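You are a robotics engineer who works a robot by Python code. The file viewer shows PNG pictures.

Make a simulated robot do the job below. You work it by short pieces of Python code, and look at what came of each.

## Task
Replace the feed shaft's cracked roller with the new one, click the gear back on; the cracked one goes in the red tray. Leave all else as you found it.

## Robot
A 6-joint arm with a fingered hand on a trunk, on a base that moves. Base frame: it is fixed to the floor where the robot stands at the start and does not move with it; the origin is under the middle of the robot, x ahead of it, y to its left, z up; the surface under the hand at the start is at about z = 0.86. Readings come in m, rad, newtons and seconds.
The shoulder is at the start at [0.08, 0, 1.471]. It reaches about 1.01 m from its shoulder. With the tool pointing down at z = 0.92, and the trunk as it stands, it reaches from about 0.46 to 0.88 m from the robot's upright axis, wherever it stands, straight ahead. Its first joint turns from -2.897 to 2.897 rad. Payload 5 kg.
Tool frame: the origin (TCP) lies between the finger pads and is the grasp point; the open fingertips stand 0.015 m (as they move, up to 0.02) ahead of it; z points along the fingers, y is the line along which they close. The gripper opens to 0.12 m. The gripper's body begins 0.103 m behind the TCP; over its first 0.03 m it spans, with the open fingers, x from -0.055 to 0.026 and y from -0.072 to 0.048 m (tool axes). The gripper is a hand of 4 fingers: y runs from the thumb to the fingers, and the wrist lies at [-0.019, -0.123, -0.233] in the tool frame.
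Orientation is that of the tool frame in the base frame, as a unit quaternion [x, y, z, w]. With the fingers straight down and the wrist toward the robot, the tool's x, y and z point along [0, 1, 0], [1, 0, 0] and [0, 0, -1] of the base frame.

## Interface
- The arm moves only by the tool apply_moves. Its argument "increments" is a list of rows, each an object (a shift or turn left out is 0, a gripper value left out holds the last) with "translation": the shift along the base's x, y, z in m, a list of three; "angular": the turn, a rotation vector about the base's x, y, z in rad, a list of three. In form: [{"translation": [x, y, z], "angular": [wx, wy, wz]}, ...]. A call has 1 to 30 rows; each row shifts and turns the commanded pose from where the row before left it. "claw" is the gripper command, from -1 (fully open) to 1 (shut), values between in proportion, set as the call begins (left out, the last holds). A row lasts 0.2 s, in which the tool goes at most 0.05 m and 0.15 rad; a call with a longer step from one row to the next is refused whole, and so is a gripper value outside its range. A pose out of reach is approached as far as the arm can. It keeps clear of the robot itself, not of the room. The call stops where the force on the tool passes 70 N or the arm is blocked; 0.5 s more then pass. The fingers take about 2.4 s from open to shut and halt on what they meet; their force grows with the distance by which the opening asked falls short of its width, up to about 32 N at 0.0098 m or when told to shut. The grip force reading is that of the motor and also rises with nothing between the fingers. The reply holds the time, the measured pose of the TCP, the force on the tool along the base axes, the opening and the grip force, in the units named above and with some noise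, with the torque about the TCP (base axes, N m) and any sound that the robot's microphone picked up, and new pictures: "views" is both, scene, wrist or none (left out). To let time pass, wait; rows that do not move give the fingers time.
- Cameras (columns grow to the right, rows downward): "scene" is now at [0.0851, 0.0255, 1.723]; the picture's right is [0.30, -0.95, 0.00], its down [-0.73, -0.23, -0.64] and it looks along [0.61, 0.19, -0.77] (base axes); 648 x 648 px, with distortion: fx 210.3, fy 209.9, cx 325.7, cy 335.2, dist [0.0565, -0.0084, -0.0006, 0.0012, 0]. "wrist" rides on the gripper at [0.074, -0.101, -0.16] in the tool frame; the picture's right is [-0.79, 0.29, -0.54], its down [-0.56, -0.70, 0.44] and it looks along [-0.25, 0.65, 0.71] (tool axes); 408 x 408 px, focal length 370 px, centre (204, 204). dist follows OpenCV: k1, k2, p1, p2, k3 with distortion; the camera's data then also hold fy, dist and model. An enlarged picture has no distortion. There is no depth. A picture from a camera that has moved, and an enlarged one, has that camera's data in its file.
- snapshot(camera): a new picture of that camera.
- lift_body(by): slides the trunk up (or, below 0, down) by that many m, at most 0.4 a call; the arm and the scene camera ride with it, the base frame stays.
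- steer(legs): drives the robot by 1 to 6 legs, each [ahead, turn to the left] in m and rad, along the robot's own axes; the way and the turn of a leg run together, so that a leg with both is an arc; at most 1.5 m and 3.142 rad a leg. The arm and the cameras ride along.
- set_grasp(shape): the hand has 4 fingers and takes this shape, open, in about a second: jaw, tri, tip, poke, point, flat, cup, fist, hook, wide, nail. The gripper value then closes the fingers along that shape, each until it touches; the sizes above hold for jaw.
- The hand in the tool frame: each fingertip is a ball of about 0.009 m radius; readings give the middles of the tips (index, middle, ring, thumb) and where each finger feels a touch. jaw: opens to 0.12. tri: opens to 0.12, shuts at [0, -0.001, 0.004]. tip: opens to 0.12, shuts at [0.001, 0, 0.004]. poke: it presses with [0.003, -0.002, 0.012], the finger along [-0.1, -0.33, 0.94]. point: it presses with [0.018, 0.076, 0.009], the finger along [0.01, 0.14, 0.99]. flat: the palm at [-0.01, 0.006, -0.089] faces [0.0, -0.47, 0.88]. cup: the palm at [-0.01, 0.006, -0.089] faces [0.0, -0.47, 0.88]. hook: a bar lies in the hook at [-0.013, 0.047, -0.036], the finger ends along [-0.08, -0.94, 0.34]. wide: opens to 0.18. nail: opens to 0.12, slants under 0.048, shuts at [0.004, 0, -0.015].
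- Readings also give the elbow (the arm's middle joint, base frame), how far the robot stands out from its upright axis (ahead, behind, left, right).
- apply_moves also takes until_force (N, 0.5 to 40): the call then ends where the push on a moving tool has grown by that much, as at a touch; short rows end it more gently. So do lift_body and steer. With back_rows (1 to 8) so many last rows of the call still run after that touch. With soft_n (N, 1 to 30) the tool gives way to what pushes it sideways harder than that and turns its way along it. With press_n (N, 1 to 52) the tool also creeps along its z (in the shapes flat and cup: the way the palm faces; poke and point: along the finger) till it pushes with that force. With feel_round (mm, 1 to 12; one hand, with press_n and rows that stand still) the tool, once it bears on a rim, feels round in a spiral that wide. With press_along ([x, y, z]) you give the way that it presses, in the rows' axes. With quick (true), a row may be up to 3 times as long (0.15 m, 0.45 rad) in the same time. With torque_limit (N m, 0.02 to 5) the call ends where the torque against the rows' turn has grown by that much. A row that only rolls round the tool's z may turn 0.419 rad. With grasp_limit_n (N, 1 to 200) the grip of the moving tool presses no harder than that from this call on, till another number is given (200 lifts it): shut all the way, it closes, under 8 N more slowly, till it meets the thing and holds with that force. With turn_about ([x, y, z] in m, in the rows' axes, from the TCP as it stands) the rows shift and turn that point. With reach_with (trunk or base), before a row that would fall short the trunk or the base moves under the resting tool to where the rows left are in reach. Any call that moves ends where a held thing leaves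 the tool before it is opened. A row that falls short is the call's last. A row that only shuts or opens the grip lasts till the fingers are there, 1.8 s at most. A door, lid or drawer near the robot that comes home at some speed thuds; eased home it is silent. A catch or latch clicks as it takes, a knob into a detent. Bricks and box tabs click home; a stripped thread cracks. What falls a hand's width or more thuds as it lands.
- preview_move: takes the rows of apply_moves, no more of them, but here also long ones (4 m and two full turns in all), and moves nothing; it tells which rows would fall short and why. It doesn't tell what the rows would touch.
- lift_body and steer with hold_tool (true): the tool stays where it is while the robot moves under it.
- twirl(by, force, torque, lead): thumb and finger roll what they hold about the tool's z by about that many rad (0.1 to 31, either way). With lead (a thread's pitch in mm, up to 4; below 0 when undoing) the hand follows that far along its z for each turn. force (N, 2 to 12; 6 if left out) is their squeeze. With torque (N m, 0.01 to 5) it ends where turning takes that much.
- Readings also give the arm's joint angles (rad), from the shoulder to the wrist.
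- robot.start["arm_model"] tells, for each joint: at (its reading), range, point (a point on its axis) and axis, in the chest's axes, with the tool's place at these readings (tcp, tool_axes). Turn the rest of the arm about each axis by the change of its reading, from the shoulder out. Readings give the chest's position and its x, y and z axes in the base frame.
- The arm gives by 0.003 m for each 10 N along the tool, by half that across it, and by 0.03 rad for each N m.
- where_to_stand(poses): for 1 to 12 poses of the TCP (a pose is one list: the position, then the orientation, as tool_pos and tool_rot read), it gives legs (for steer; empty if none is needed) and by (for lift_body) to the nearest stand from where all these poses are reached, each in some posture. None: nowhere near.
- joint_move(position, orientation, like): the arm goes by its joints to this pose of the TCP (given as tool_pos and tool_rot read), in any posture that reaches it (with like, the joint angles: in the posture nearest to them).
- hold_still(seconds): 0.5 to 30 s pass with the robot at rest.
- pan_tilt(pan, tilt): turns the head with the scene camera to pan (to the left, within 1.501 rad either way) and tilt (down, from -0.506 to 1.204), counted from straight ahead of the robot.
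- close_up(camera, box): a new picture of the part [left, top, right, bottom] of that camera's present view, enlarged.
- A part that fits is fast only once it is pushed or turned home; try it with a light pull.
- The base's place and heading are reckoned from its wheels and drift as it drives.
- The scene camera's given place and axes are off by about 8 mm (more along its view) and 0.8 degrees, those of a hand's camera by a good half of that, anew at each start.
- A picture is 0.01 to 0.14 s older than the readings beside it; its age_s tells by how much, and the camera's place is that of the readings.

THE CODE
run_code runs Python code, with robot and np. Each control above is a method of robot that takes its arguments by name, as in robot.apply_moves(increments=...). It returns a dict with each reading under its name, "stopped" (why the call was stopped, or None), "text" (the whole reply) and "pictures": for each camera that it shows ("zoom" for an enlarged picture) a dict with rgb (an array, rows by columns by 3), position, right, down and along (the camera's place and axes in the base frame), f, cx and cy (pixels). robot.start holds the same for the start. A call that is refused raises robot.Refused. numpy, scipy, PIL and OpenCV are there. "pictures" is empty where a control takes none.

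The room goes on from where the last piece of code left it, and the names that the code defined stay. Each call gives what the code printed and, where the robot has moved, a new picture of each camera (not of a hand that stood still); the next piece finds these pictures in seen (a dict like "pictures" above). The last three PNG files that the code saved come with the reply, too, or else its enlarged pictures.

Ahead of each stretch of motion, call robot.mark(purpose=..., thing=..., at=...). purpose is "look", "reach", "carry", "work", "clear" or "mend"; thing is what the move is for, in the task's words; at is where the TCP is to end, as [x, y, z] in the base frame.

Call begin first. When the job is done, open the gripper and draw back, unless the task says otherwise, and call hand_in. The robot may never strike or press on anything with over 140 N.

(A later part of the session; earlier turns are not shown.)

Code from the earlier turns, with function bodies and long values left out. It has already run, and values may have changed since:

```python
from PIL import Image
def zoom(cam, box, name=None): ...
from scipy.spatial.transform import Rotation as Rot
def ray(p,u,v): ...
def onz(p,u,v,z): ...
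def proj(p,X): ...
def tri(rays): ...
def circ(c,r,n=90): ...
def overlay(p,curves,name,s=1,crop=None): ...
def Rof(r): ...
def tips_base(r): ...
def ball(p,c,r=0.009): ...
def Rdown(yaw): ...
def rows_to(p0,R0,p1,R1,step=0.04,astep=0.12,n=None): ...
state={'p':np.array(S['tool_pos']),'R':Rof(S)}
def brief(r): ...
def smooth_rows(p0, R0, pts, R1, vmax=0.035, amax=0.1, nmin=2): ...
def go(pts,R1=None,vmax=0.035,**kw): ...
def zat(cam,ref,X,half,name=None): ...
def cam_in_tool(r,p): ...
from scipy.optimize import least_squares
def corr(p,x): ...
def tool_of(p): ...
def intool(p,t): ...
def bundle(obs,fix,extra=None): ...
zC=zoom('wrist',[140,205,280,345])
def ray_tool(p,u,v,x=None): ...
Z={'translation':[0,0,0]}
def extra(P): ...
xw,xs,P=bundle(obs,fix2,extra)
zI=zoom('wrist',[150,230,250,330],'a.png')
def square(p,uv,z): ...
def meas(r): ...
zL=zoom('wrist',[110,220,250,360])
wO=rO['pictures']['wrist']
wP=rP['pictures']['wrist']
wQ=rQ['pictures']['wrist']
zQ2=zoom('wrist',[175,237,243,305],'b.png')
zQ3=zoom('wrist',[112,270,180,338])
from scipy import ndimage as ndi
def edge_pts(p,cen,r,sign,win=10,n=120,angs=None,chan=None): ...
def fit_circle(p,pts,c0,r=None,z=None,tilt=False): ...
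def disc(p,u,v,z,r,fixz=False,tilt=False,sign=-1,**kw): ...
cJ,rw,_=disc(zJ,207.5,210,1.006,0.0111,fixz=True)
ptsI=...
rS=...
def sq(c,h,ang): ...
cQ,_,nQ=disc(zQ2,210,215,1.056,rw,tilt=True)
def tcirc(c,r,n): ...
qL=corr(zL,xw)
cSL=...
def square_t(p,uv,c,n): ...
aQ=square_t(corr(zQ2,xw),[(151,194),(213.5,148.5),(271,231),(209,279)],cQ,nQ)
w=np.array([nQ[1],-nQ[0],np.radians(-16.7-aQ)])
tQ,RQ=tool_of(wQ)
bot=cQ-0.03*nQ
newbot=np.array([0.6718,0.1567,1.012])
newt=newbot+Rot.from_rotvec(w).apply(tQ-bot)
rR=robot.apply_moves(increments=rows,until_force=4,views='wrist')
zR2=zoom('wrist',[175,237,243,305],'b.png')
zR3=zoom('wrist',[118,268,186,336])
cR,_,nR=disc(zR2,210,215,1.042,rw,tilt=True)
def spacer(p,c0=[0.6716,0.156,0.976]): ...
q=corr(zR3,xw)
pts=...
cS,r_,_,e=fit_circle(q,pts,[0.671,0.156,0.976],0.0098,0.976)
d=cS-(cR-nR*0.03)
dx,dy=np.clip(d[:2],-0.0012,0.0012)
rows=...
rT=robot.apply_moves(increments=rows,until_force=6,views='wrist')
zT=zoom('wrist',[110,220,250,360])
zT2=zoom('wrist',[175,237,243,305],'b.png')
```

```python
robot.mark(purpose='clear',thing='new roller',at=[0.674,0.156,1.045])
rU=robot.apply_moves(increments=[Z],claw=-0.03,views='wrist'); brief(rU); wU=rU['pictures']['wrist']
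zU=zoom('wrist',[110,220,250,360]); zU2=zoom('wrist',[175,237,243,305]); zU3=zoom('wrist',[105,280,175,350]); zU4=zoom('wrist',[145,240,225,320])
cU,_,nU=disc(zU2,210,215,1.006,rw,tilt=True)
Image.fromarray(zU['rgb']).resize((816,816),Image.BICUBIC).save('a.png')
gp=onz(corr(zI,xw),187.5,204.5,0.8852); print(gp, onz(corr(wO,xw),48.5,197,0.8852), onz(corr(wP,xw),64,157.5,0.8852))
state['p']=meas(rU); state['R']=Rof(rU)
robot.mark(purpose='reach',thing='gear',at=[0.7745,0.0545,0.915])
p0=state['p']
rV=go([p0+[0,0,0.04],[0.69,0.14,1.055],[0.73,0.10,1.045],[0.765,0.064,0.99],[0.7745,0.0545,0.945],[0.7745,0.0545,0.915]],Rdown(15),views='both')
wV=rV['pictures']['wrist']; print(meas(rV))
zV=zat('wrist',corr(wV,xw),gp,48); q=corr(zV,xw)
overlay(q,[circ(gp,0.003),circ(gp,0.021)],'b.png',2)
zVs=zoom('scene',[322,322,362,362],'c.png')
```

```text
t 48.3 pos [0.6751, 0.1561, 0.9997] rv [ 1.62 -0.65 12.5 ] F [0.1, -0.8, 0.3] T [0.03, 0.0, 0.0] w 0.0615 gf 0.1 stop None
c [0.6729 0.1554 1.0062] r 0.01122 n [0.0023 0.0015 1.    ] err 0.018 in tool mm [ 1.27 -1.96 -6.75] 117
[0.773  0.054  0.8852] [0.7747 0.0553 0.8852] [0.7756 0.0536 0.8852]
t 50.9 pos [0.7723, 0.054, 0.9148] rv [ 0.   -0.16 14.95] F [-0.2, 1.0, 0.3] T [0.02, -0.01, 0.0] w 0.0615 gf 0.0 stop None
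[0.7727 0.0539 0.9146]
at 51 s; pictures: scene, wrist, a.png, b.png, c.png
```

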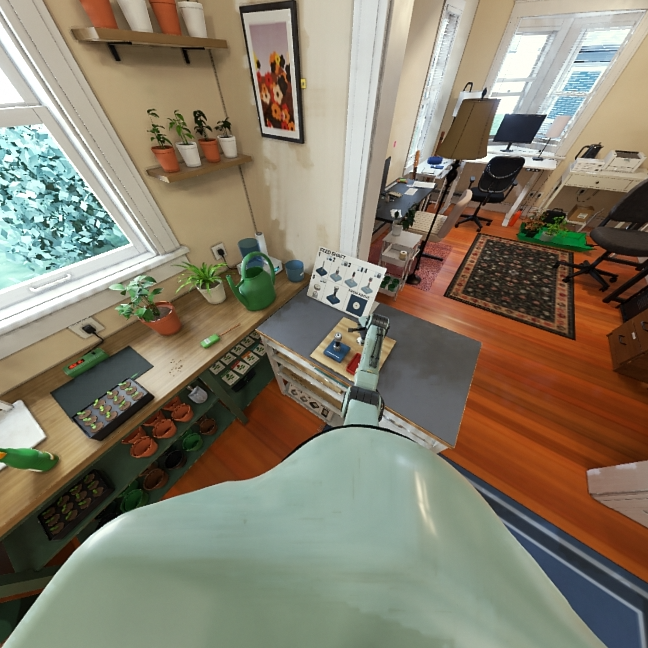

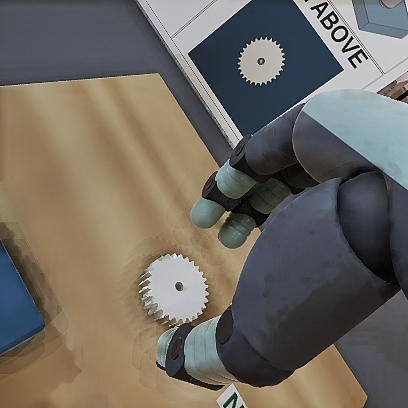

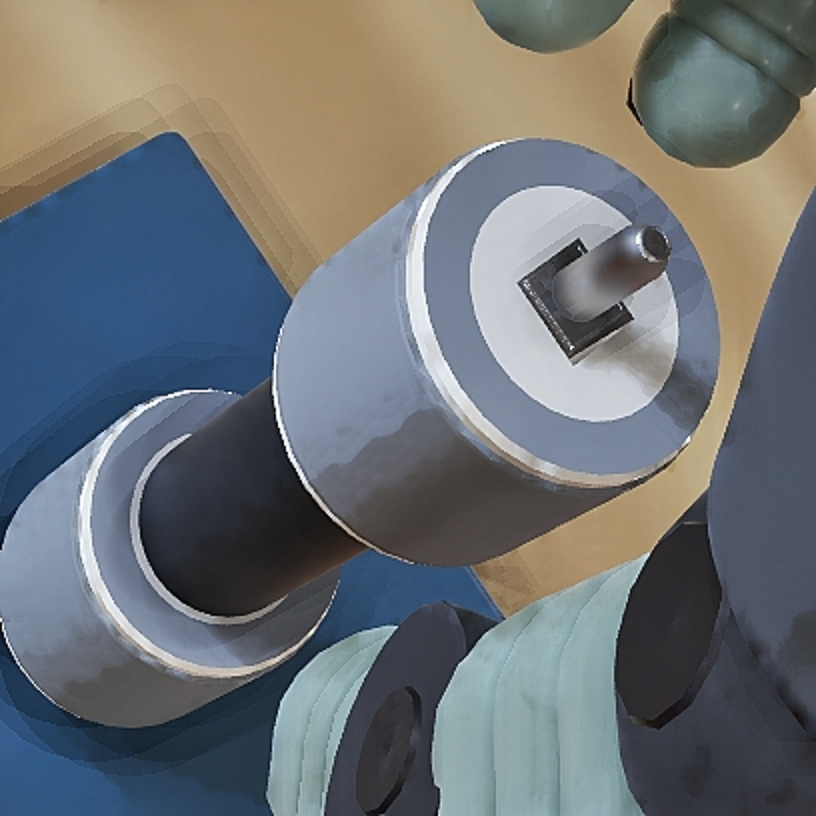

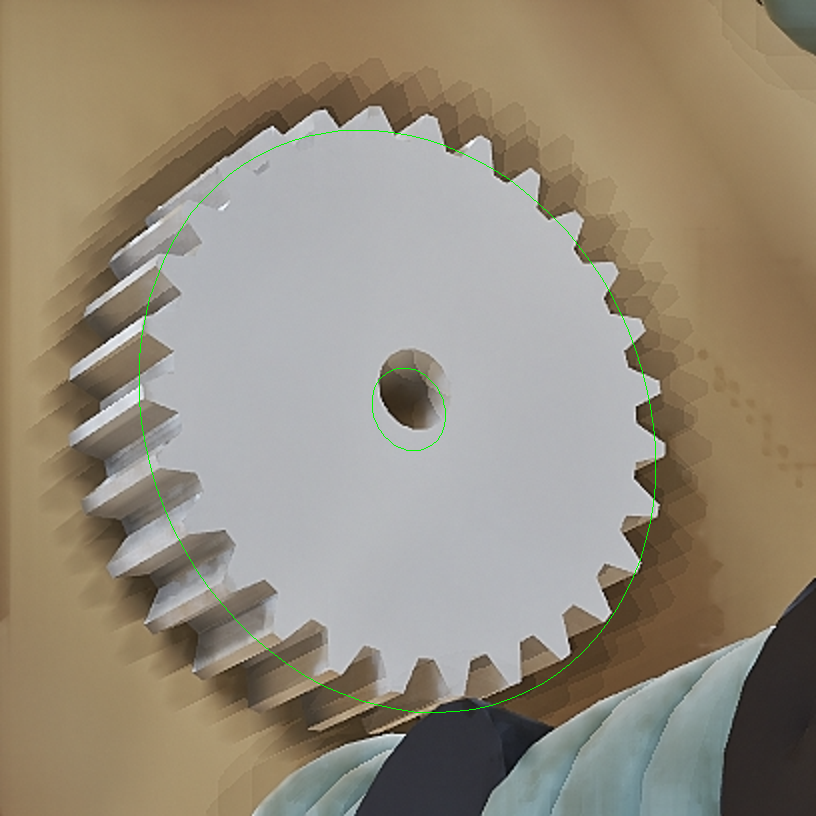

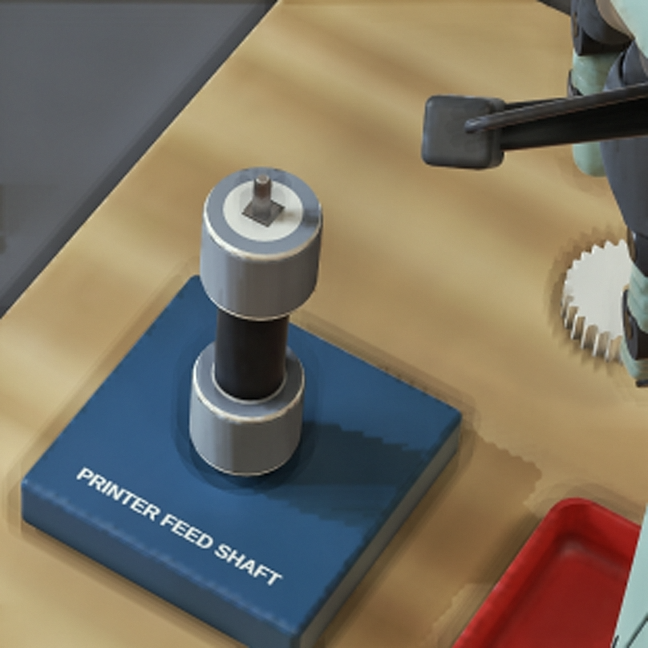

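```python
gV=onz(corr(zV,xw),206.7,194.3,0.8852); print(gV)
tV=tool_of(wV)[0]
d=np.array([gV[0]+0.0017-tV[0],gV[1]+0.0005-tV[1],0.8878-meas(rV)[2]]); print(d)
robot.mark(purpose='reach',thing='gear',at=[0.7757,0.055,0.888])
rows=[{'translation':[d[0]/3,d[1]/3,d[2]/6]}]*3+[{'translation':[0,0,d[2]/6]}]*3
rW0=robot.apply_moves(increments=rows,until_force=3,views='wrist'); brief(rW0); print(meas(rW0))
rW=robot.apply_moves(increments=[Z],claw=1,grasp_limit_n=25,views='wrist'); print(rW['text']); wW=rW['pictures']['wrist']; print(meas(rW))
zW=zoom('wrist',[150,230,250,330]); Image.fromarray(zW['rgb']).resize((816,816),Image.BICUBIC).save('a.png')
```

```text
[0.7745 0.0545 0.8852]
[ 0.0031  0.0012 -0.0268]
t 52.5 pos [0.7766, 0.0557, 0.8875] rv [ 0.   -0.33 14.95] F [0.6, -0.3, -0.9] T [0.02, 0.0, -0.04] w 0.0615 gf 0.0 stop None
[0.7761 0.0558 0.8875]
t: 54.4
tool_pos: [0.7764, 0.0557, 0.8875]
tool_rot: [0.609, 0.793, 0.002, 0.002]
contact_force: [-0.1, -0.3, 0.8]
mean force: [0.0, -0.05, -0.11]
wrist_torque: [-0.01, 0.01, -0.02]
grip_width: 0.0321
gripper_force: 18.7
shape: tri
fingertips: [[0.0124, 0.0239, 0.0041], [-0.0119, 0.0247, 0.0049], [-0.0335, -0.0081, -0.072], [-0.0001, -0.028, 0.0024]]
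touch: [[0.009, 0.0188, 0.0053], [-0.009, 0.0191, 0.0049], -, [-0.0005, -0.021, 0.0043]]
joint angles: [-0.009, 0.592, 0.0, 0.955, 0.188, -0.934, -0.314]
elbow: [0.3382, 0.0013, 1.1555]
joints allow a turn about the tool's z of: [1.396, -0.698]
trunk travel left (down, up): [-0.75, 0.09]
robot x, y, heading: [0.0028, 0.003, 0.007]
stands out: [0.851, 0.3, 0.338, 0.338]
chest position: [-0.0218, -0.0009, 1.4731]
chest axes: [[0.9999, -0.0003, 0.0149], [0.0003, 1.0, 0.0], [-0.0149, 0.0, 0.9999]]
head pan, tilt: [0.307, 0.894]
[0.7758 0.0559 0.8875]
at 54 s; pictures: scene, wrist, a.png
```

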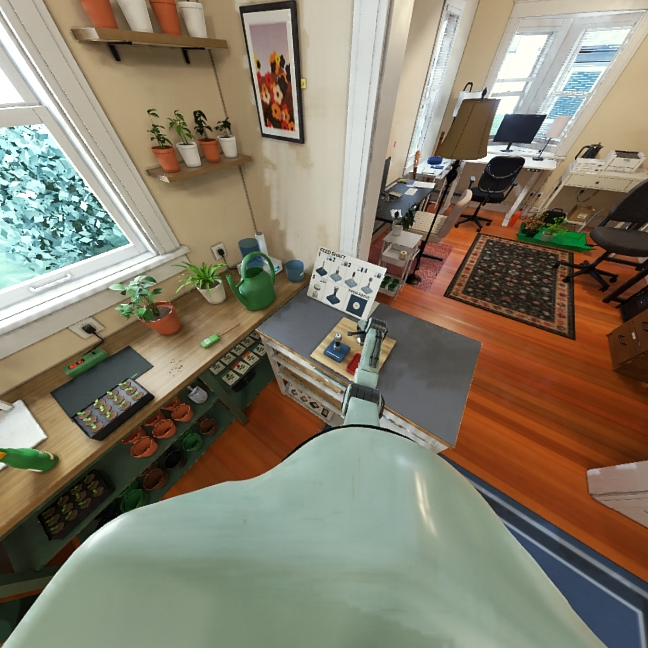

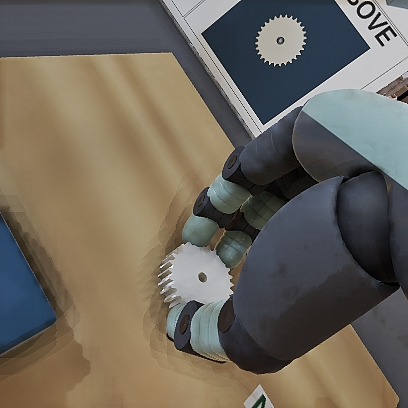

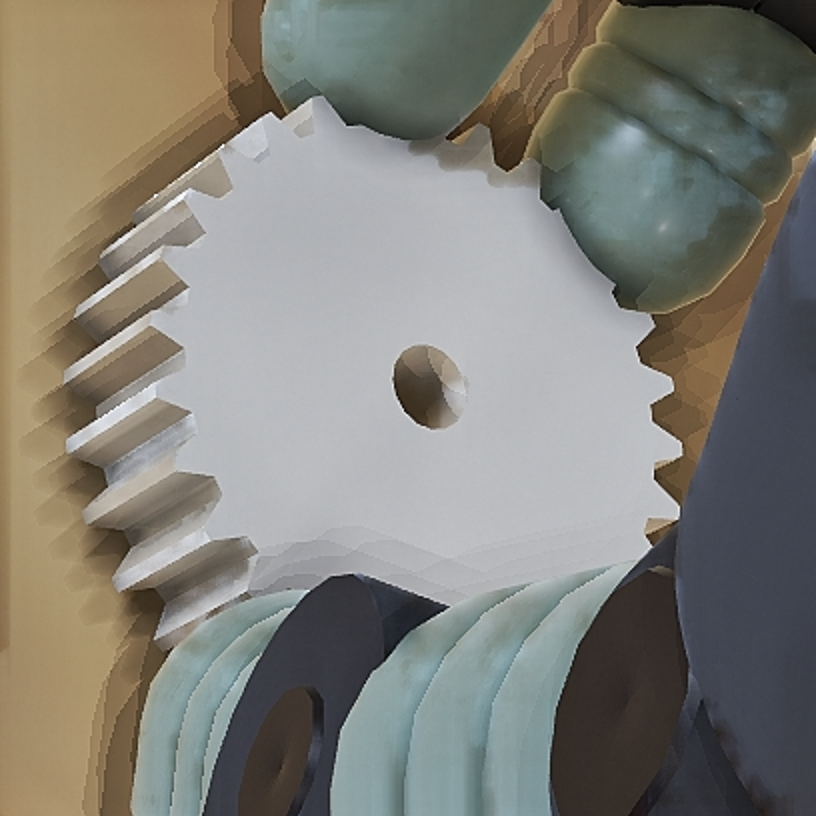

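```python
robot.mark(purpose='carry',thing='gear',at=[0.673,0.156,1.04])
state['p']=meas(rW); p0=state['p']
rX=go([p0+[0,0,0.05],[0.768,0.062,0.99],[0.735,0.095,1.045],[0.695,0.135,1.057],[0.677,0.152,1.052],[0.6735,0.1558,1.042]],views='wrist')
wX=rX['pictures']['wrist']; print(meas(rX), rX['fingertips'], rX['touch'])
zX=zoom('wrist',[110,220,250,360]); Image.fromarray(zX['rgb']).resize((816,816),Image.BICUBIC).save('a.png')
zX2=zoom('wrist',[150,230,250,330]); Image.fromarray(zX2['rgb']).resize((816,816),Image.BICUBIC).save('b.png')
zX3=zoom('wrist',[115,266,185,336]); Image.fromarray(zX3['rgb']).resize((816,816),Image.BICUBIC).save('c.png')
```

```text
t 57.1 pos [0.6744, 0.1565, 1.0422] rv [-0.08 -0.24 14.79] F [0.4, 0.1, -0.1] T [0.01, 0.01, 0.01] w 0.0314 gf 24.7 stop None
[0.6747 0.1554 1.042 ] [[0.0116, 0.0242, 0.0038], [-0.0109, 0.0246, 0.0049], [-0.0334, -0.0048, -0.0783], [-0.0005, -0.0271, 0.0028]] [[0.0107, 0.018, 0.004], [-0.0077, 0.0206, 0.0041], None, [-0.0005, -0.0195, 0.0027]]
at 57 s; pictures: scene, wrist, a.png, b.png, c.png
```

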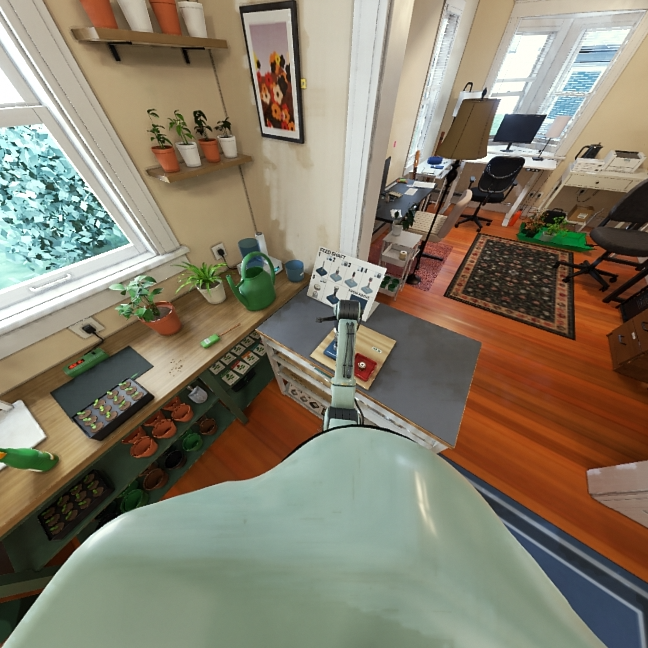

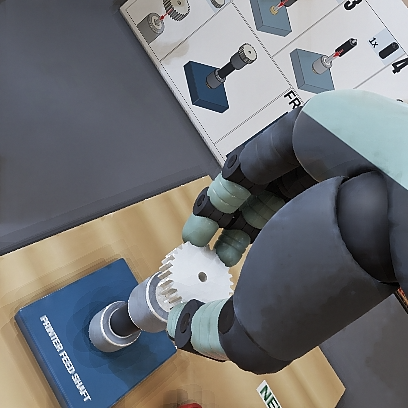

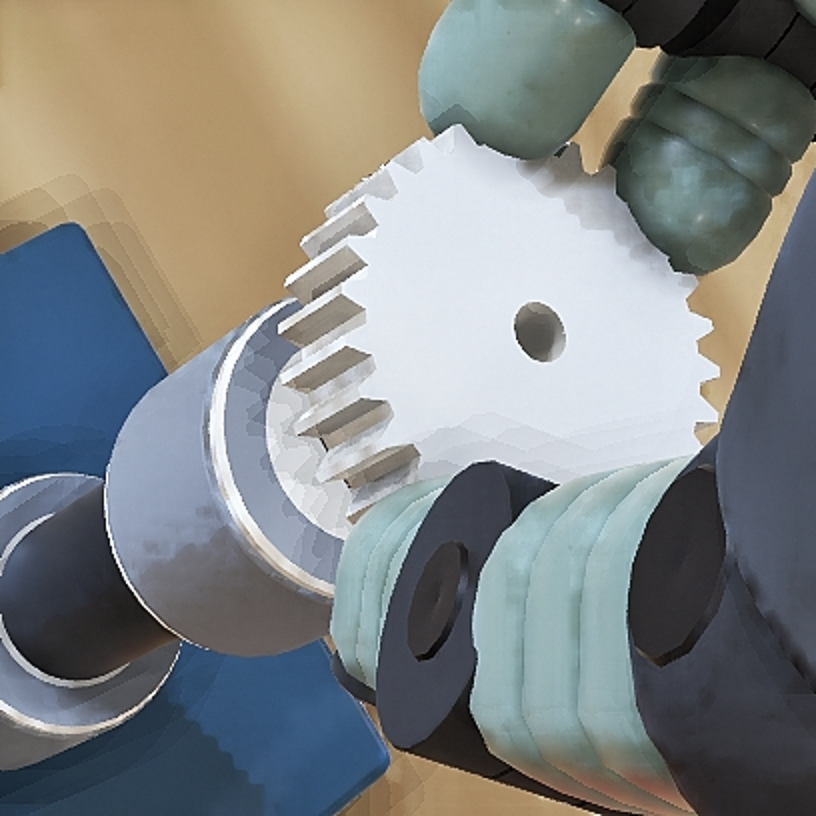

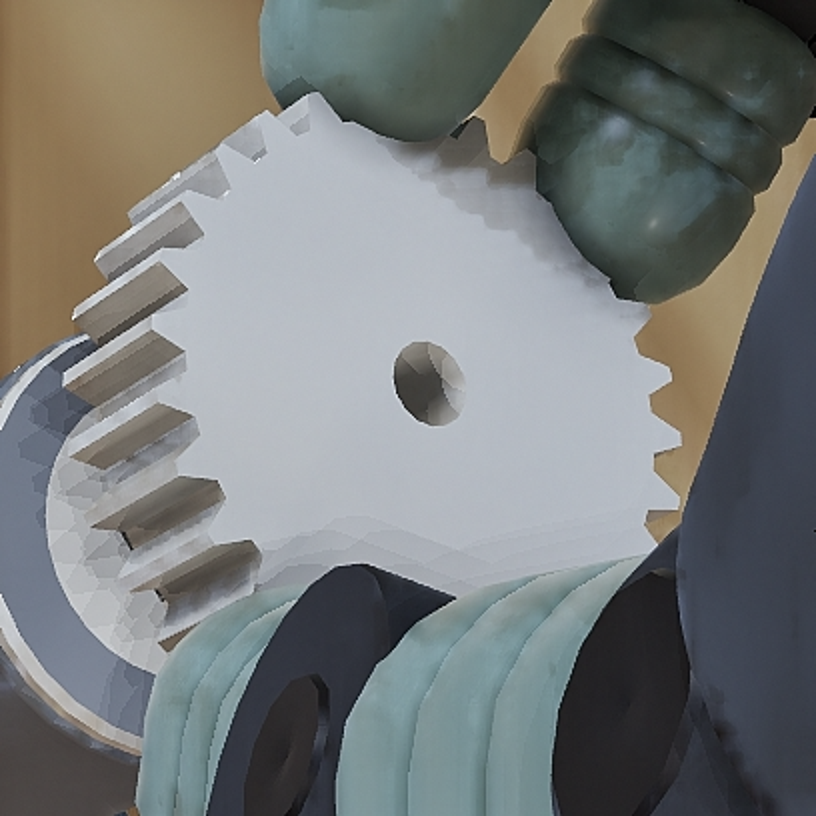

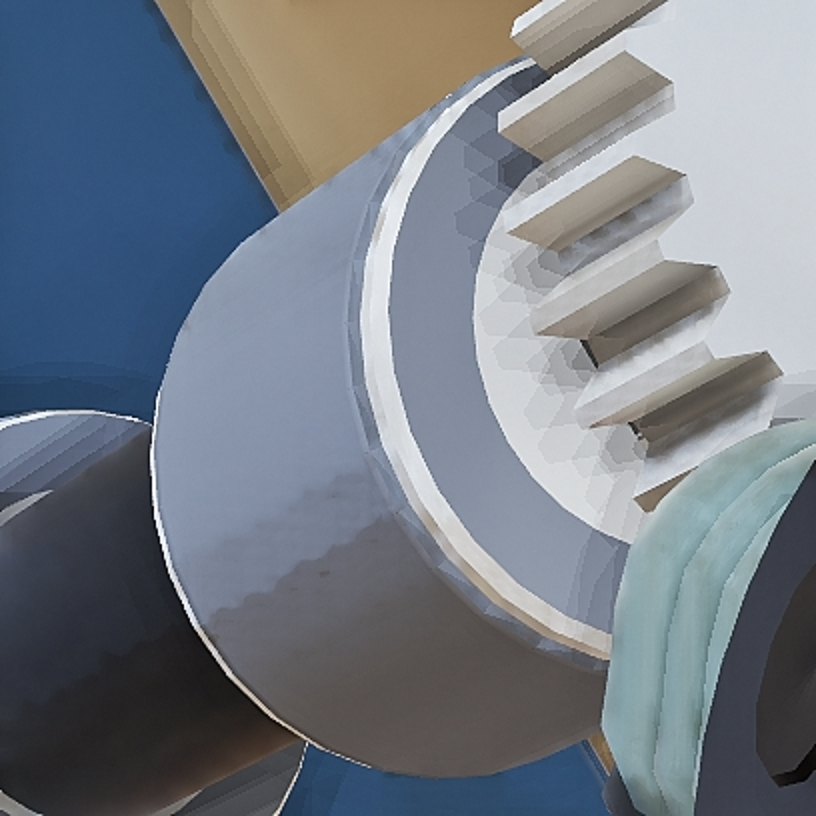

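```python
from scipy.optimize import minimize
def gear_poly(N,ro,ri,wt,wr,ph):
    pts=[]
    for k in range(N):
        a=ph+2*np.pi*k/N
        for r_,da in ((ri,-wr),(ro,-wt),(ro,wt),(ri,wr)): pts.append([r_*np.cos(a+da),r_*np.sin(a+da),0])
    return np.array(pts+[pts[0]])
def gear_fit(p,c0,shape,free_shape,mask=None,N=30,ph0=None,fixz=False):
    q=corr(p,xw); g=p['rgb'].astype(float).mean(2)
    def model(x):
        sh=shape if not free_shape else [x[6]/1000,x[7]/1000,x[8]/20,x[9]/20]
        G=gear_poly(N,*sh,x[5]/20); t=np.array([.25,.5,.75])
        M=(G[:-1,None,:]*(1-t)[None,:,None]+G[1:,None,:]*t[None,:,None]).reshape(-1,3); T=np.repeat(G[1:]-G[:-1],3,0)
        B=circ([0,0,0],0.00295,41); M=np.vstack([M,B[:-1]]); T=np.vstack([T,-(B[1:]-B[:-1])])
        Rr=Rot.from_rotvec([x[3]/20,x[4]/20,0] if not fixz else [0,0,0]).as_matrix(); c=c0+np.array([x[0],x[1],0 if fixz else x[2]])/1000
        return c+M@Rr.T,T@Rr.T,c,Rr,c+G@Rr.T
    def cost(x,gx,gy):
        M,T,_,_,_=model(x); uv=proj(q,M); t=proj(q,M+T*0.01)-uv; t/=np.linalg.norm(t,axis=1)[:,None]
        ok=np.ones(len(uv),bool) if mask is None else mask(uv)
        co=[uv[:,1]-.5,uv[:,0]-.5]; v=ndi.map_coordinates(gx,co,order=1)*t[:,1]-ndi.map_coordinates(gy,co,order=1)*t[:,0]
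        return -np.sum(np.sqrt(np.abs(v[ok])+0.3))
    def grads(s): return ndi.gaussian_filter(g,s,order=(0,1)),ndi.gaussian_filter(g,s,order=(1,0))
    x=np.r_[np.zeros(6),[shape[0]*1000,shape[1]*1000,shape[2]*20,shape[3]*20] if free_shape else []]
    G=grads(2.0); phs=np.linspace(0,2*np.pi/N,24,endpoint=False)*20
    x[5]=phs[np.argmin([cost(np.r_[x[:5],a,x[6:]],*G) for a in phs])]
    for s in (2.0,1.2,0.8,0.8):
        G=grads(s); sim=np.vstack([x,x+np.eye(len(x))*0.15*s])
        o=minimize(cost,x,args=G,method='Nelder-Mead',options=dict(initial_simplex=sim,xatol=1e-3,fatol=1e-3,maxfev=3000)); x=o.x
    _,_,c,Rr,G=model(x); t,R=tool_of(p)
    print('c',c,'n',Rr[:,2],'x',x,'cost',round(o.fun,1),'in tool',np.round(R.T@(c-t)*1000,2)); return c,Rr[:,2],x,G,q
best=None
for N in (28,30,32):
    out=gear_fit(zV,gV,[0.0208,0.0187,0.02,0.07],True,N=N,fixz=True)
    if N==30: best=out
overlay(best[4],[best[3]],'a.png',2)
```

```text
c [0.7746 0.0544 0.8852] n [0. 0. 1.] x [ 0.0859 -0.119  -1.1856  2.1671 -1.6323  2.4656 21.4497 18.948   0.4475
  1.5871] cost -2011.5 in tool [ 0.08  1.45 29.21]
c [0.7745 0.0545 0.8852] n [0. 0. 1.] x [ 0.0415 -0.0018  0.1458  0.5327  0.047   0.8688 21.5393 19.111   0.1159
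  0.5973] cost -1042.3 in tool [ 0.2   1.43 29.21]
c [0.7745 0.0544 0.8852] n [0. 0. 1.] x [ 0.0802 -0.0866 -0.3457 -0.2447 -0.3799  3.0125 21.4359 19.0221  0.8379
  0.8745] cost -1126.7 in tool [ 0.11  1.45 29.21]
at 57 s; pictures: a.png
```

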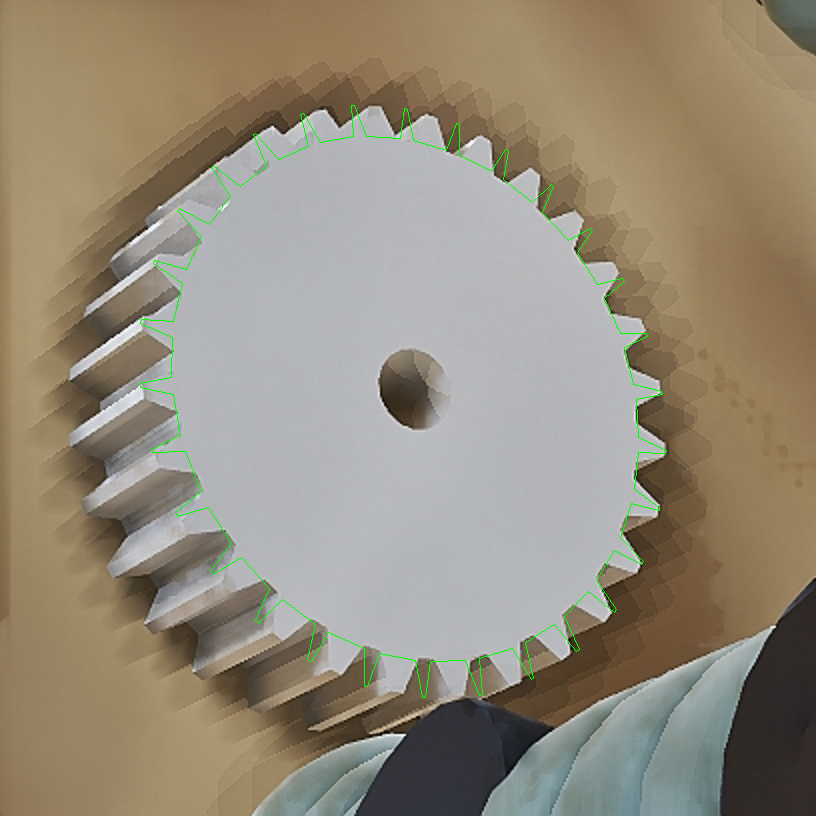

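```python
cV,_,xV,_,_=gear_fit(zV,gV,[0.02145,0.01895,0.4475/20,1.587/20],True,N=28,fixz=True)
shape=[xV[6]/1000,xV[7]/1000,xV[8]/20,xV[9]/20]
def mk(uv):
    u,v=uv[:,0]*2,uv[:,1]*2
    return ~((v>548)|((u>325)&(u<465)&(v<160))|((u>520)&(v<312)&(v>130)))
def mk2(uv):
    u,v=uv[:,0]*2,uv[:,1]*2
    return (mk(uv)|((u<275)&(v<590)))
cW,nW,_,_,_=gear_fit(zW,onz(corr(zW,xw),215,193,0.8852),shape,False,mask=mk2,N=28)
cX,nX,xX,G,q=gear_fit(zX2,onz(corr(zX2,xw),214.7,191.7,tool_of(wX)[0][2]-0.0023),shape,False,mask=mk2,N=28)
overlay(q,[G,tcirc(cX,0.00295,nX)],'a.png',2)
# reference: stub against the roller's disc, from the picture after letting go
qU=corr(zU2,xw)
overlay(qU,[circ(cU,rw),circ(cU+[0,0,0.0126],0.0014),circ(cU+[0,0,0.0005],0.0028),circ(cU+[0,0,0.011],0.0028),sq(cU+[0,0,0.0005],0.0035,-16.6)],'b.png',2)
qU4=corr(zU4,xw); ptsU=edge_pts(qU4,cU,0.0159,+1,4,angs=lambda a:110<a<250); print(fit_circle(qU4,ptsU,cU,0.0159,cU[2]))
q3=corr(zX3,xw); c=np.array([0.6725,0.1552,1.006])
for win in (12,5,3):
    p1=edge_pts(q3,c,rw,-1,win,angs=lambda a:125<a<225); p2=edge_pts(q3,c,0.0159,+1,min(win,5),angs=lambda a:105<a<230)
    def res(x):
        c_=np.array([x[0],x[1],1.0062]); out=[]
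        for pts,r_ in ((p1,rw),(p2,x[2])):
            X=np.array([onz(q3,u,v,c_[2]) for u,v in pts]); out.append((np.linalg.norm(X-c_,axis=1)-r_)*1000)
        return np.concatenate(out)
    s=least_squares(res,[c[0],c[1],0.0159],loss='soft_l1',f_scale=0.05,x_scale=1e-3); c=np.array([s.x[0],s.x[1],1.0062]); print(s.x,np.median(abs(s.fun)))
cRX=c
overlay(q3,[circ(c,rw),circ(c,s.x[2]),circ(c-[0,0,0.03],0.016)],'c.png',2)
print('gear bottom centre',cX-0.012*nX,'roller',cRX, tool_of(wX)[0])
```

```text
c [0.7746 0.0544 0.8852] n [0. 0. 1.] x [ 0.0856 -0.1189  0.7991  0.4258  0.4976  2.4654 21.4497 18.9482  0.4471
  1.5874] cost -2011.5 in tool [ 0.08  1.45 29.21]
c [0.7736 0.0555 0.8859] n [ 0.0232 -0.0047  0.9997] x [-0.6054  0.1572  0.7491  0.0948  0.4645  2.9392] cost -1060.7 in tool [-0.11 -1.84  1.49]
c [0.6735 0.1538 1.0401] n [ 0.0153 -0.014   0.9998] x [-0.4862  0.1952  0.7177  0.2798  0.307   3.4426] cost -989.7 in tool [-0.03 -1.54  1.58]
(array([0.6729, 0.1553, 1.0062]), np.float64(0.016009864846163718), array([0., 0., 1.]), np.float64(0.025956536151849202))
[0.6729 0.1548 0.0165] 0.2874964028826959
[0.6728 0.1543 0.0159] 0.12446737978392616
[0.6728 0.154  0.0159] 0.06738203500641221
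gear bottom centre [0.6733 0.154  1.0281] roller [0.6728 0.154  1.0062] [0.675  0.1542 1.0417]
at 57 s; pictures: a.png, b.png, c.png
```

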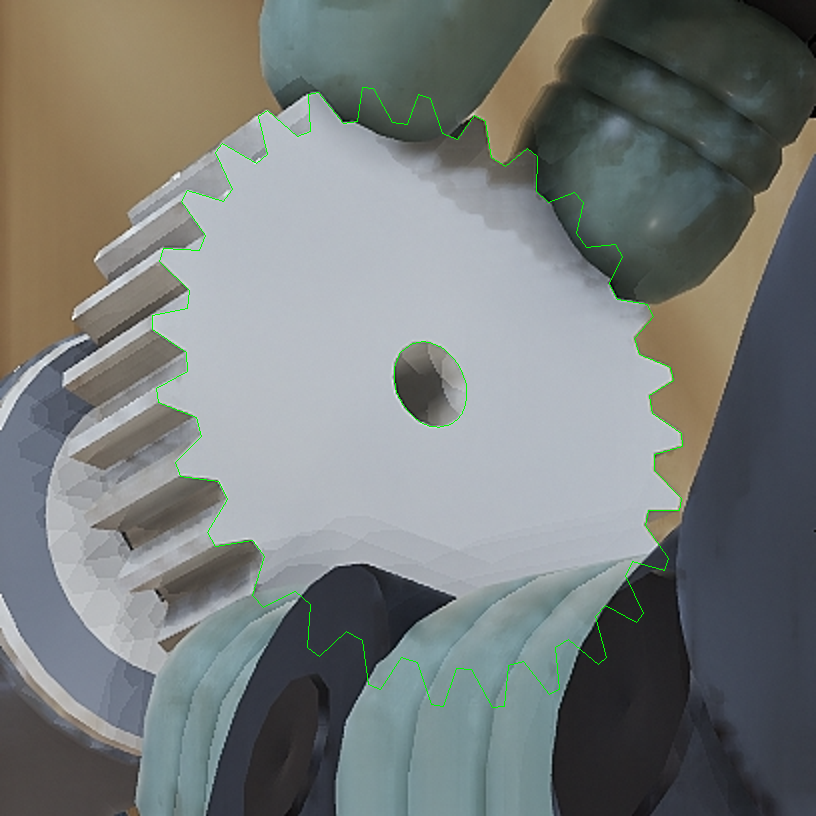

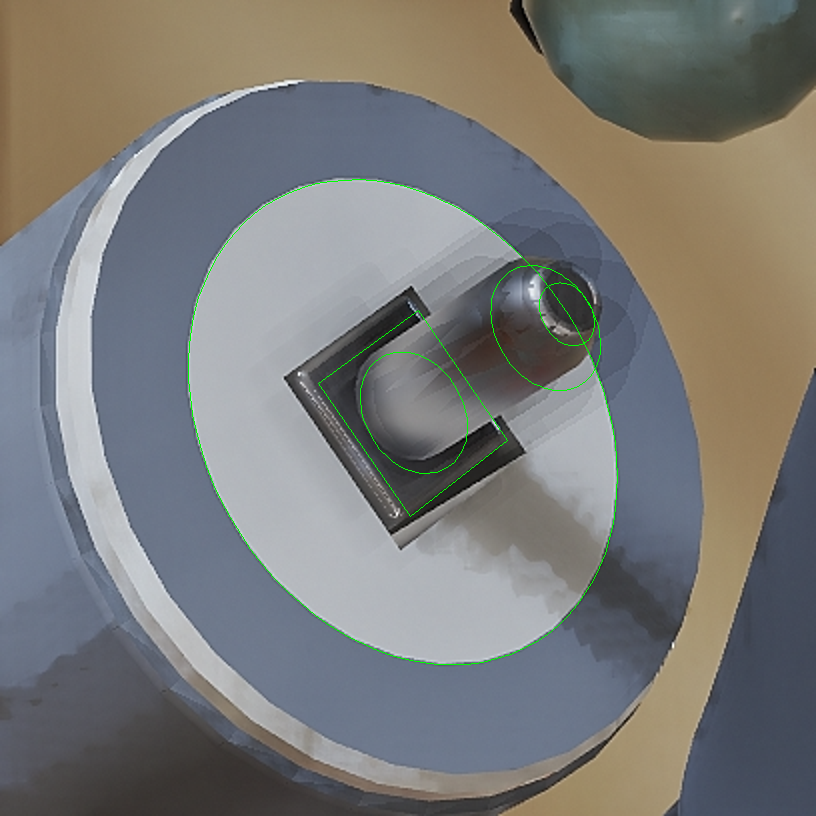

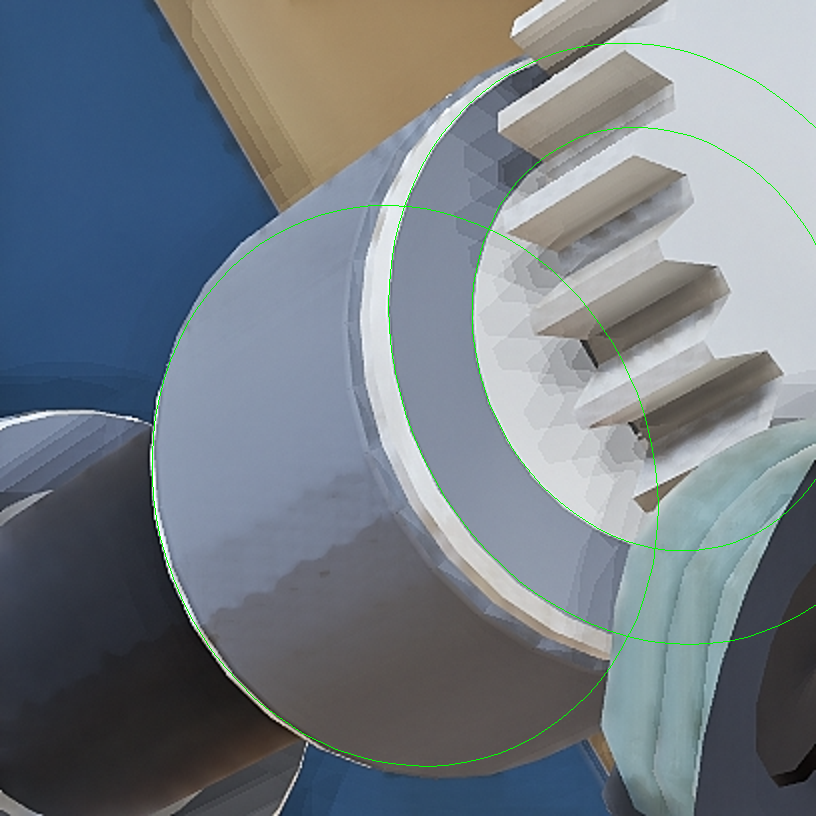

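```python
w=np.array([nX[1],-nX[0],0]); tX=tool_of(wX)[0]; bot=cX-0.012*nX
newbot=np.array([0.6730,0.1543,bot[2]]); d=newbot+Rot.from_rotvec(w).apply(tX-bot)-tX; print(w,d)
robot.mark(purpose='work',thing='gear',at=[0.674,0.156,1.02])
rows=[{'translation':[d[0]/2,d[1]/2,-0.003],'angular':list(w/2)}]*2+[{'translation':[0,0,-0.002]}]*9
rY=robot.apply_moves(increments=rows,until_force=6,views='wrist'); print(rY['text']); wY=rY['pictures']['wrist']; print(meas(rY))
zY=zoom('wrist',[110,220,250,360]); Image.fromarray(zY['rgb']).resize((816,816),Image.BICUBIC).save('a.png')
zY2=zoom('wrist',[150,230,250,330])
cY,nY,_,G,q=gear_fit(zY2,onz(corr(zY2,xw),214.7,191.7,tool_of(wY)[0][2]-0.0016),shape,False,mask=mk2,N=28)
overlay(q,[G],'b.png',2)
```

```text
[-0.014  -0.0153  0.    ] [-0.0005  0.0005  0.    ]
t: 58.9
tool_pos: [0.6725, 0.1574, 1.0342]
tool_rot: [0.608, 0.794, 0.002, 0.01]
contact_force: [0.4, -0.3, -0.1]
wrist_torque: [0.04, 0.01, -0.02]
grip_width: 0.0322
gripper_force: 25.0
shape: tri
fingertips: [[0.0116, 0.0242, 0.0038], [-0.0105, 0.0239, 0.0041], [-0.0334, -0.0048, -0.0783], [0.0012, -0.0271, 0.0031]]
touch: [[0.01, 0.0179, 0.0038], [-0.0077, 0.0192, 0.0048], -, [-0.0001, -0.0214, 0.0027]]
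joint angles: [-0.216, 0.403, 0.0, 1.71, 0.021, -1.466, -0.049]
elbow: [0.2685, 0.0428, 1.1129]
joints allow a turn about the tool's z of: [1.571, -1.92]
trunk travel left (down, up): [-0.75, 0.09]
robot x, y, heading: [0.0028, 0.003, 0.007]
stands out: [0.747, 0.3, 0.338, 0.338]
chest position: [-0.0221, -0.0009, 1.4731]
chest axes: [[0.9999, -0.0003, 0.0151], [0.0003, 1.0, 0.0], [-0.0151, 0.0, 0.9999]]
head pan, tilt: [0.307, 0.894]
stopped in row 6: the force on the tool changed by as much as was asked; the commanded pose now lies on the row's line, as far along as the tool got
[0.6727 0.157  1.0337]
c [0.6712 0.1566 1.0317] n [-0.0078  0.0048  1.    ] x [-0.1725  0.5371  0.1004 -0.097  -0.1551  2.8183] cost -932.4 in tool [ 0.54 -1.6   1.47]
at 59 s; pictures: scene, wrist, a.png, b.png
```

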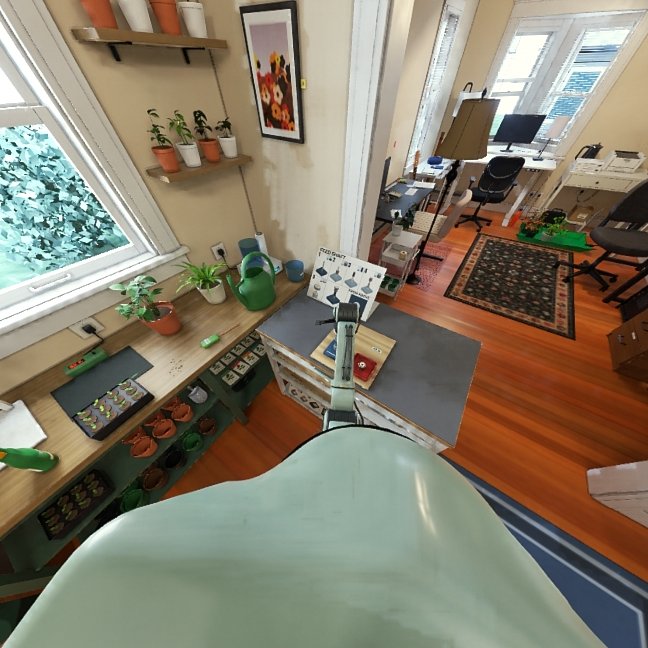

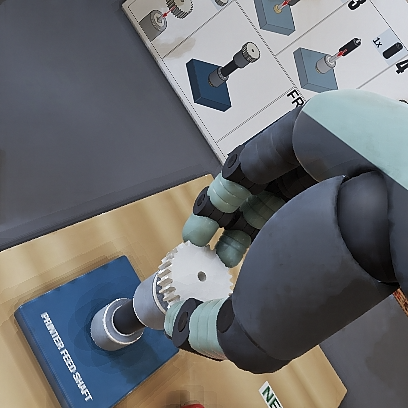

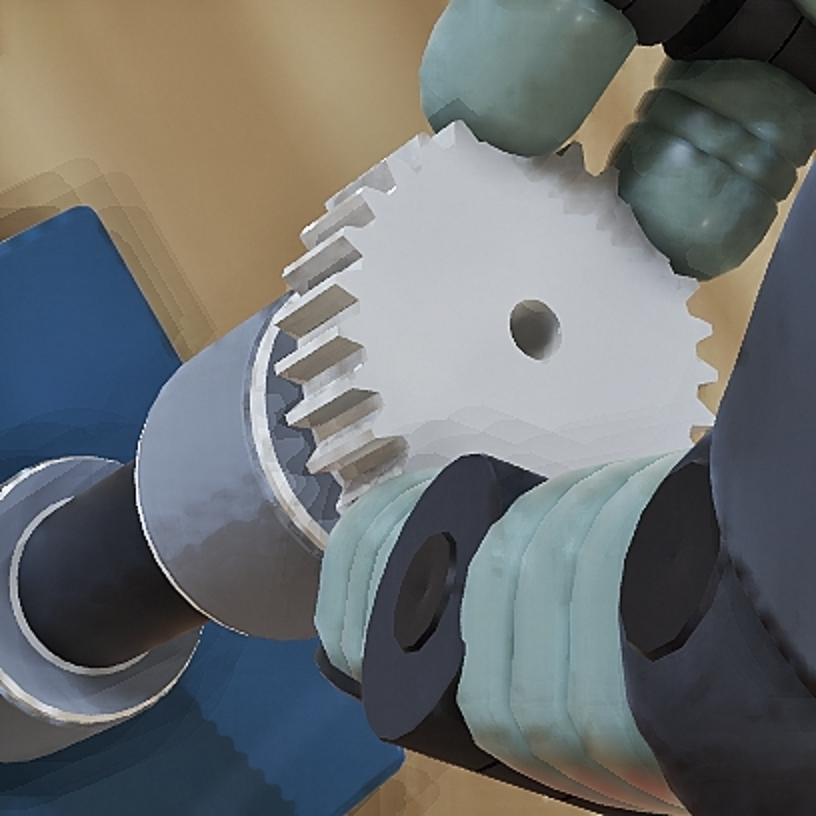

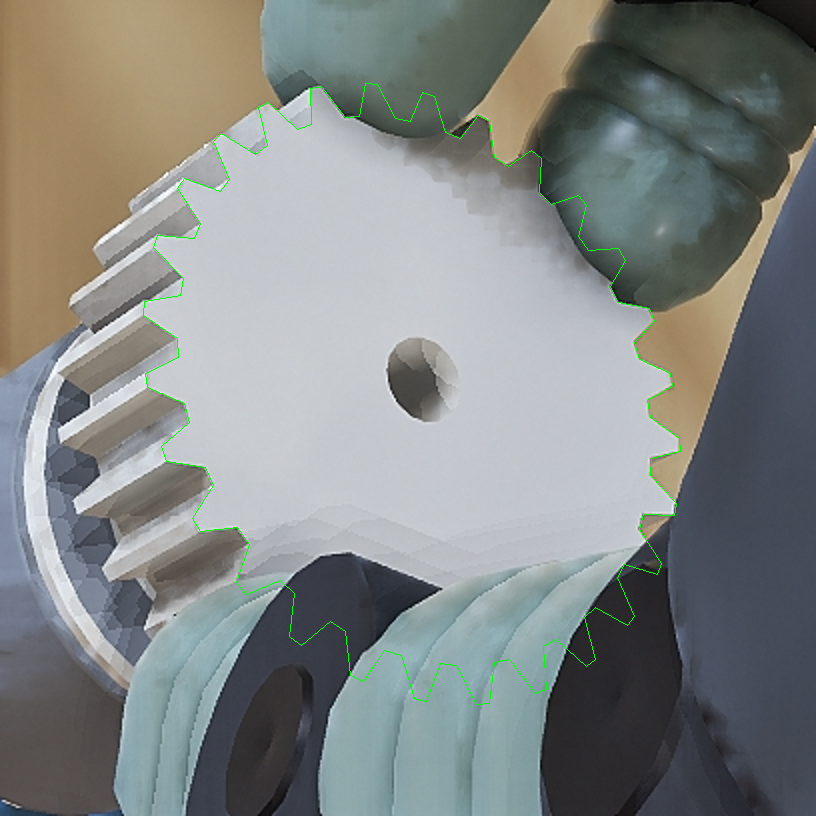

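```python
zY3=zoom('wrist',[120,264,190,334])
def roller_fit(p,c,a_top=(100,222),a_bot=(105,235),name=None):
    q3=corr(p,xw); c=np.array(c)
    for win in (14,7,4,3):
        p2=edge_pts(q3,c,0.016,+1,win,n=180,angs=lambda a:a_top[0]<a<a_top[1])
        c,_,_,e=fit_circle_xy(q3,p2,c,0.016); 
    print('rim',c,e,len(p2))
    if name: overlay(q3,[circ(c,0.016),circ(c-[0,0,0.03],0.016)],name,2)
    return c
def fit_circle_xy(q,pts,c,r):
    X=np.array([onz(q,u,v,c[2]) for u,v in pts])
    s=least_squares(lambda x:(np.linalg.norm(X[:,:2]-x,axis=1)-r)*1000,c[:2],loss='soft_l1',f_scale=0.05,x_scale=1e-3)
    return np.r_[s.x,c[2]],r,None,np.median(abs(s.fun))
cRY=roller_fit(zY3,[0.6722,0.1555,1.0062],name='a.png')
print('X',roller_fit(zX3,cRX,name='b.png'))
print('gear bottom',cY-0.012*nY, 'tool',tool_of(wY)[0])
for nm,z_ in (('gear on shaft C',zC),):
    c_,n_,_,_,_=gear_fit(z_,onz(corr(z_,xw),191.5,211.5,1.0185),shape,False,N=28,mask=lambda uv:uv[:,1]<310)
```

```text
rim [0.6713 0.1557 1.0062] 0.024375775810003136 56
rim [0.6727 0.1538 1.0062] 0.0249558095729574 57
X [0.6727 0.1538 1.0062]
gear bottom [0.6713 0.1566 1.0197] tool [0.6729 0.1565 1.0332]
c [0.6723 0.1569 1.0195] n [-0.0011  0.0015  1.    ] x [-0.6601  0.0623  1.0293 -0.0296 -0.0226  0.2537] cost -1469.1 in tool [ 0.75 -4.83 -4.68]
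at 59 s; pictures: a.png, b.png
```

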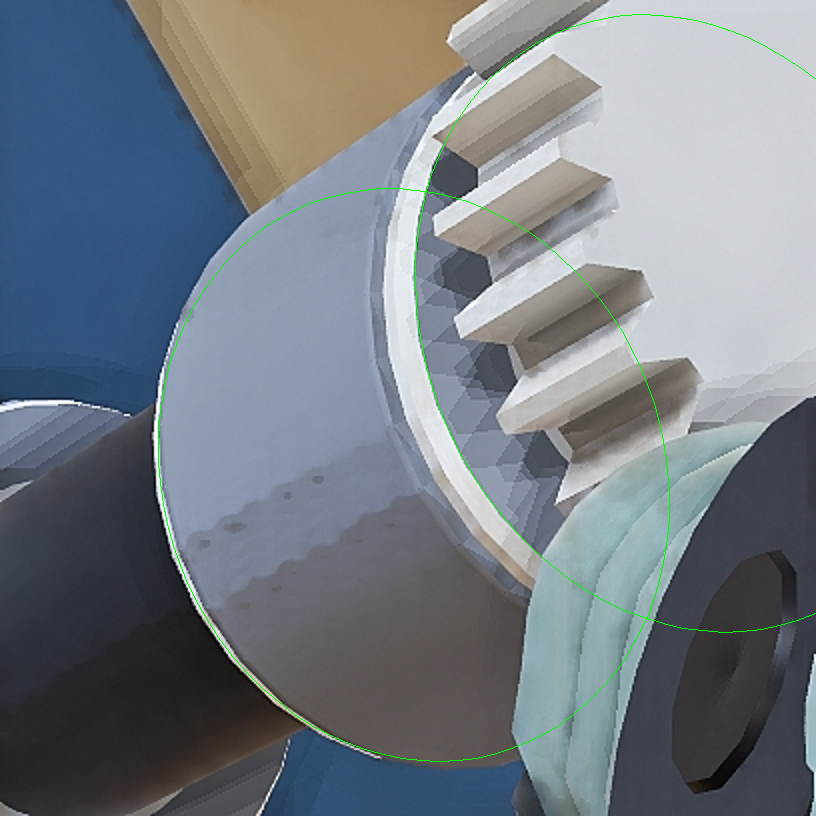

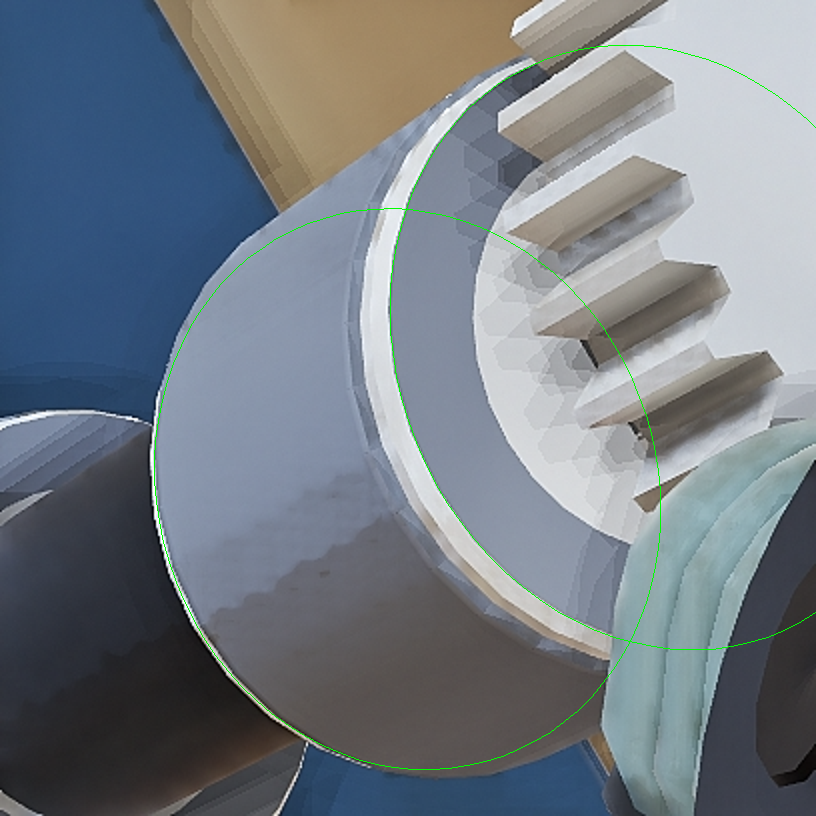

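```python
robot.mark(purpose='work',thing='gear',at=[0.673,0.1565,1.02])
r=robot.apply_moves(increments=[{'translation':[0.0002,-0.0004,0]}]); brief(r)
rZ=robot.apply_moves(increments=[Z]*4,press_n=20,feel_round=2,press_along=[0,0,-1],views='wrist'); print(rZ['text']); wZ=rZ['pictures']['wrist']; print(meas(rZ))
zZ=zoom('wrist',[110,220,250,360]); Image.fromarray(zZ['rgb']).resize((816,816),Image.BICUBIC).save('a.png')
zZ2=zoom('wrist',[150,230,250,330])
cZ,nZ,_,G,q=gear_fit(zZ2,onz(corr(zZ2,xw),212,190,tool_of(wZ)[0][2]-0.0012),shape,False,mask=mk2,N=28)
overlay(q,[G],'b.png',2)
```

```text
t 59.2 pos [0.6728, 0.1569, 1.0343] rv [-0.65 -0.98 15.11] F [-0.1, -1.1, -0.4] T [0.0, 0.01, -0.02] w 0.0322 gf 24.6 stop None
t: 62.0
tool_pos: [0.6728, 0.1571, 1.0225]
tool_rot: [0.612, 0.791, -0.006, 0.0]
contact_force: [-1.7, -1.0, 3.3]
mean force: [-1.07, 0.62, 6.72]
wrist_torque: [-0.02, -0.04, -0.07]
grip_width: 0.0314
gripper_force: 25.3
shape: tri
fingertips: [[0.0118, 0.023, 0.0043], [-0.0105, 0.0239, 0.0041], [-0.0334, -0.0048, -0.0783], [-0.0001, -0.0281, 0.0047]]
touch: [[0.0097, 0.0181, 0.0037], [-0.0072, 0.0189, 0.0038], -, [-0.0015, -0.0219, 0.0037]]
joint angles: [-0.216, 0.408, 0.0, 1.672, 0.017, -1.459, -0.035]
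elbow: [0.2704, 0.042, 1.1097]
joints allow a turn about the tool's z of: [1.571, -2.269]
the tool went since the first touch: [0.0002, 0.0008, -0.001]
trunk travel left (down, up): [-0.75, 0.09]
robot x, y, heading: [0.0028, 0.003, 0.007]
stands out: [0.748, 0.3, 0.338, 0.338]
chest position: [-0.0237, 0.0009, 1.473]
chest axes: [[0.9999, -0.0004, 0.0156], [0.0004, 1.0, 0.0003], [-0.0156, -0.0003, 0.9999]]
head pan, tilt: [0.307, 0.894]
heard: snap
stopped in row 4: it sank and bears again, or is held from two sides; the commanded pose is now the measured one
[0.6733 0.1571 1.0218]
c [0.6715 0.1566 1.0199] n [ 0.0008 -0.0009  1.    ] x [-0.3144 -0.5633  0.0353  0.0174  0.0153  3.0568] cost -1071.4 in tool [ 0.13 -2.26  1.18]
at 62 s; pictures: scene, wrist, a.png, b.png
```

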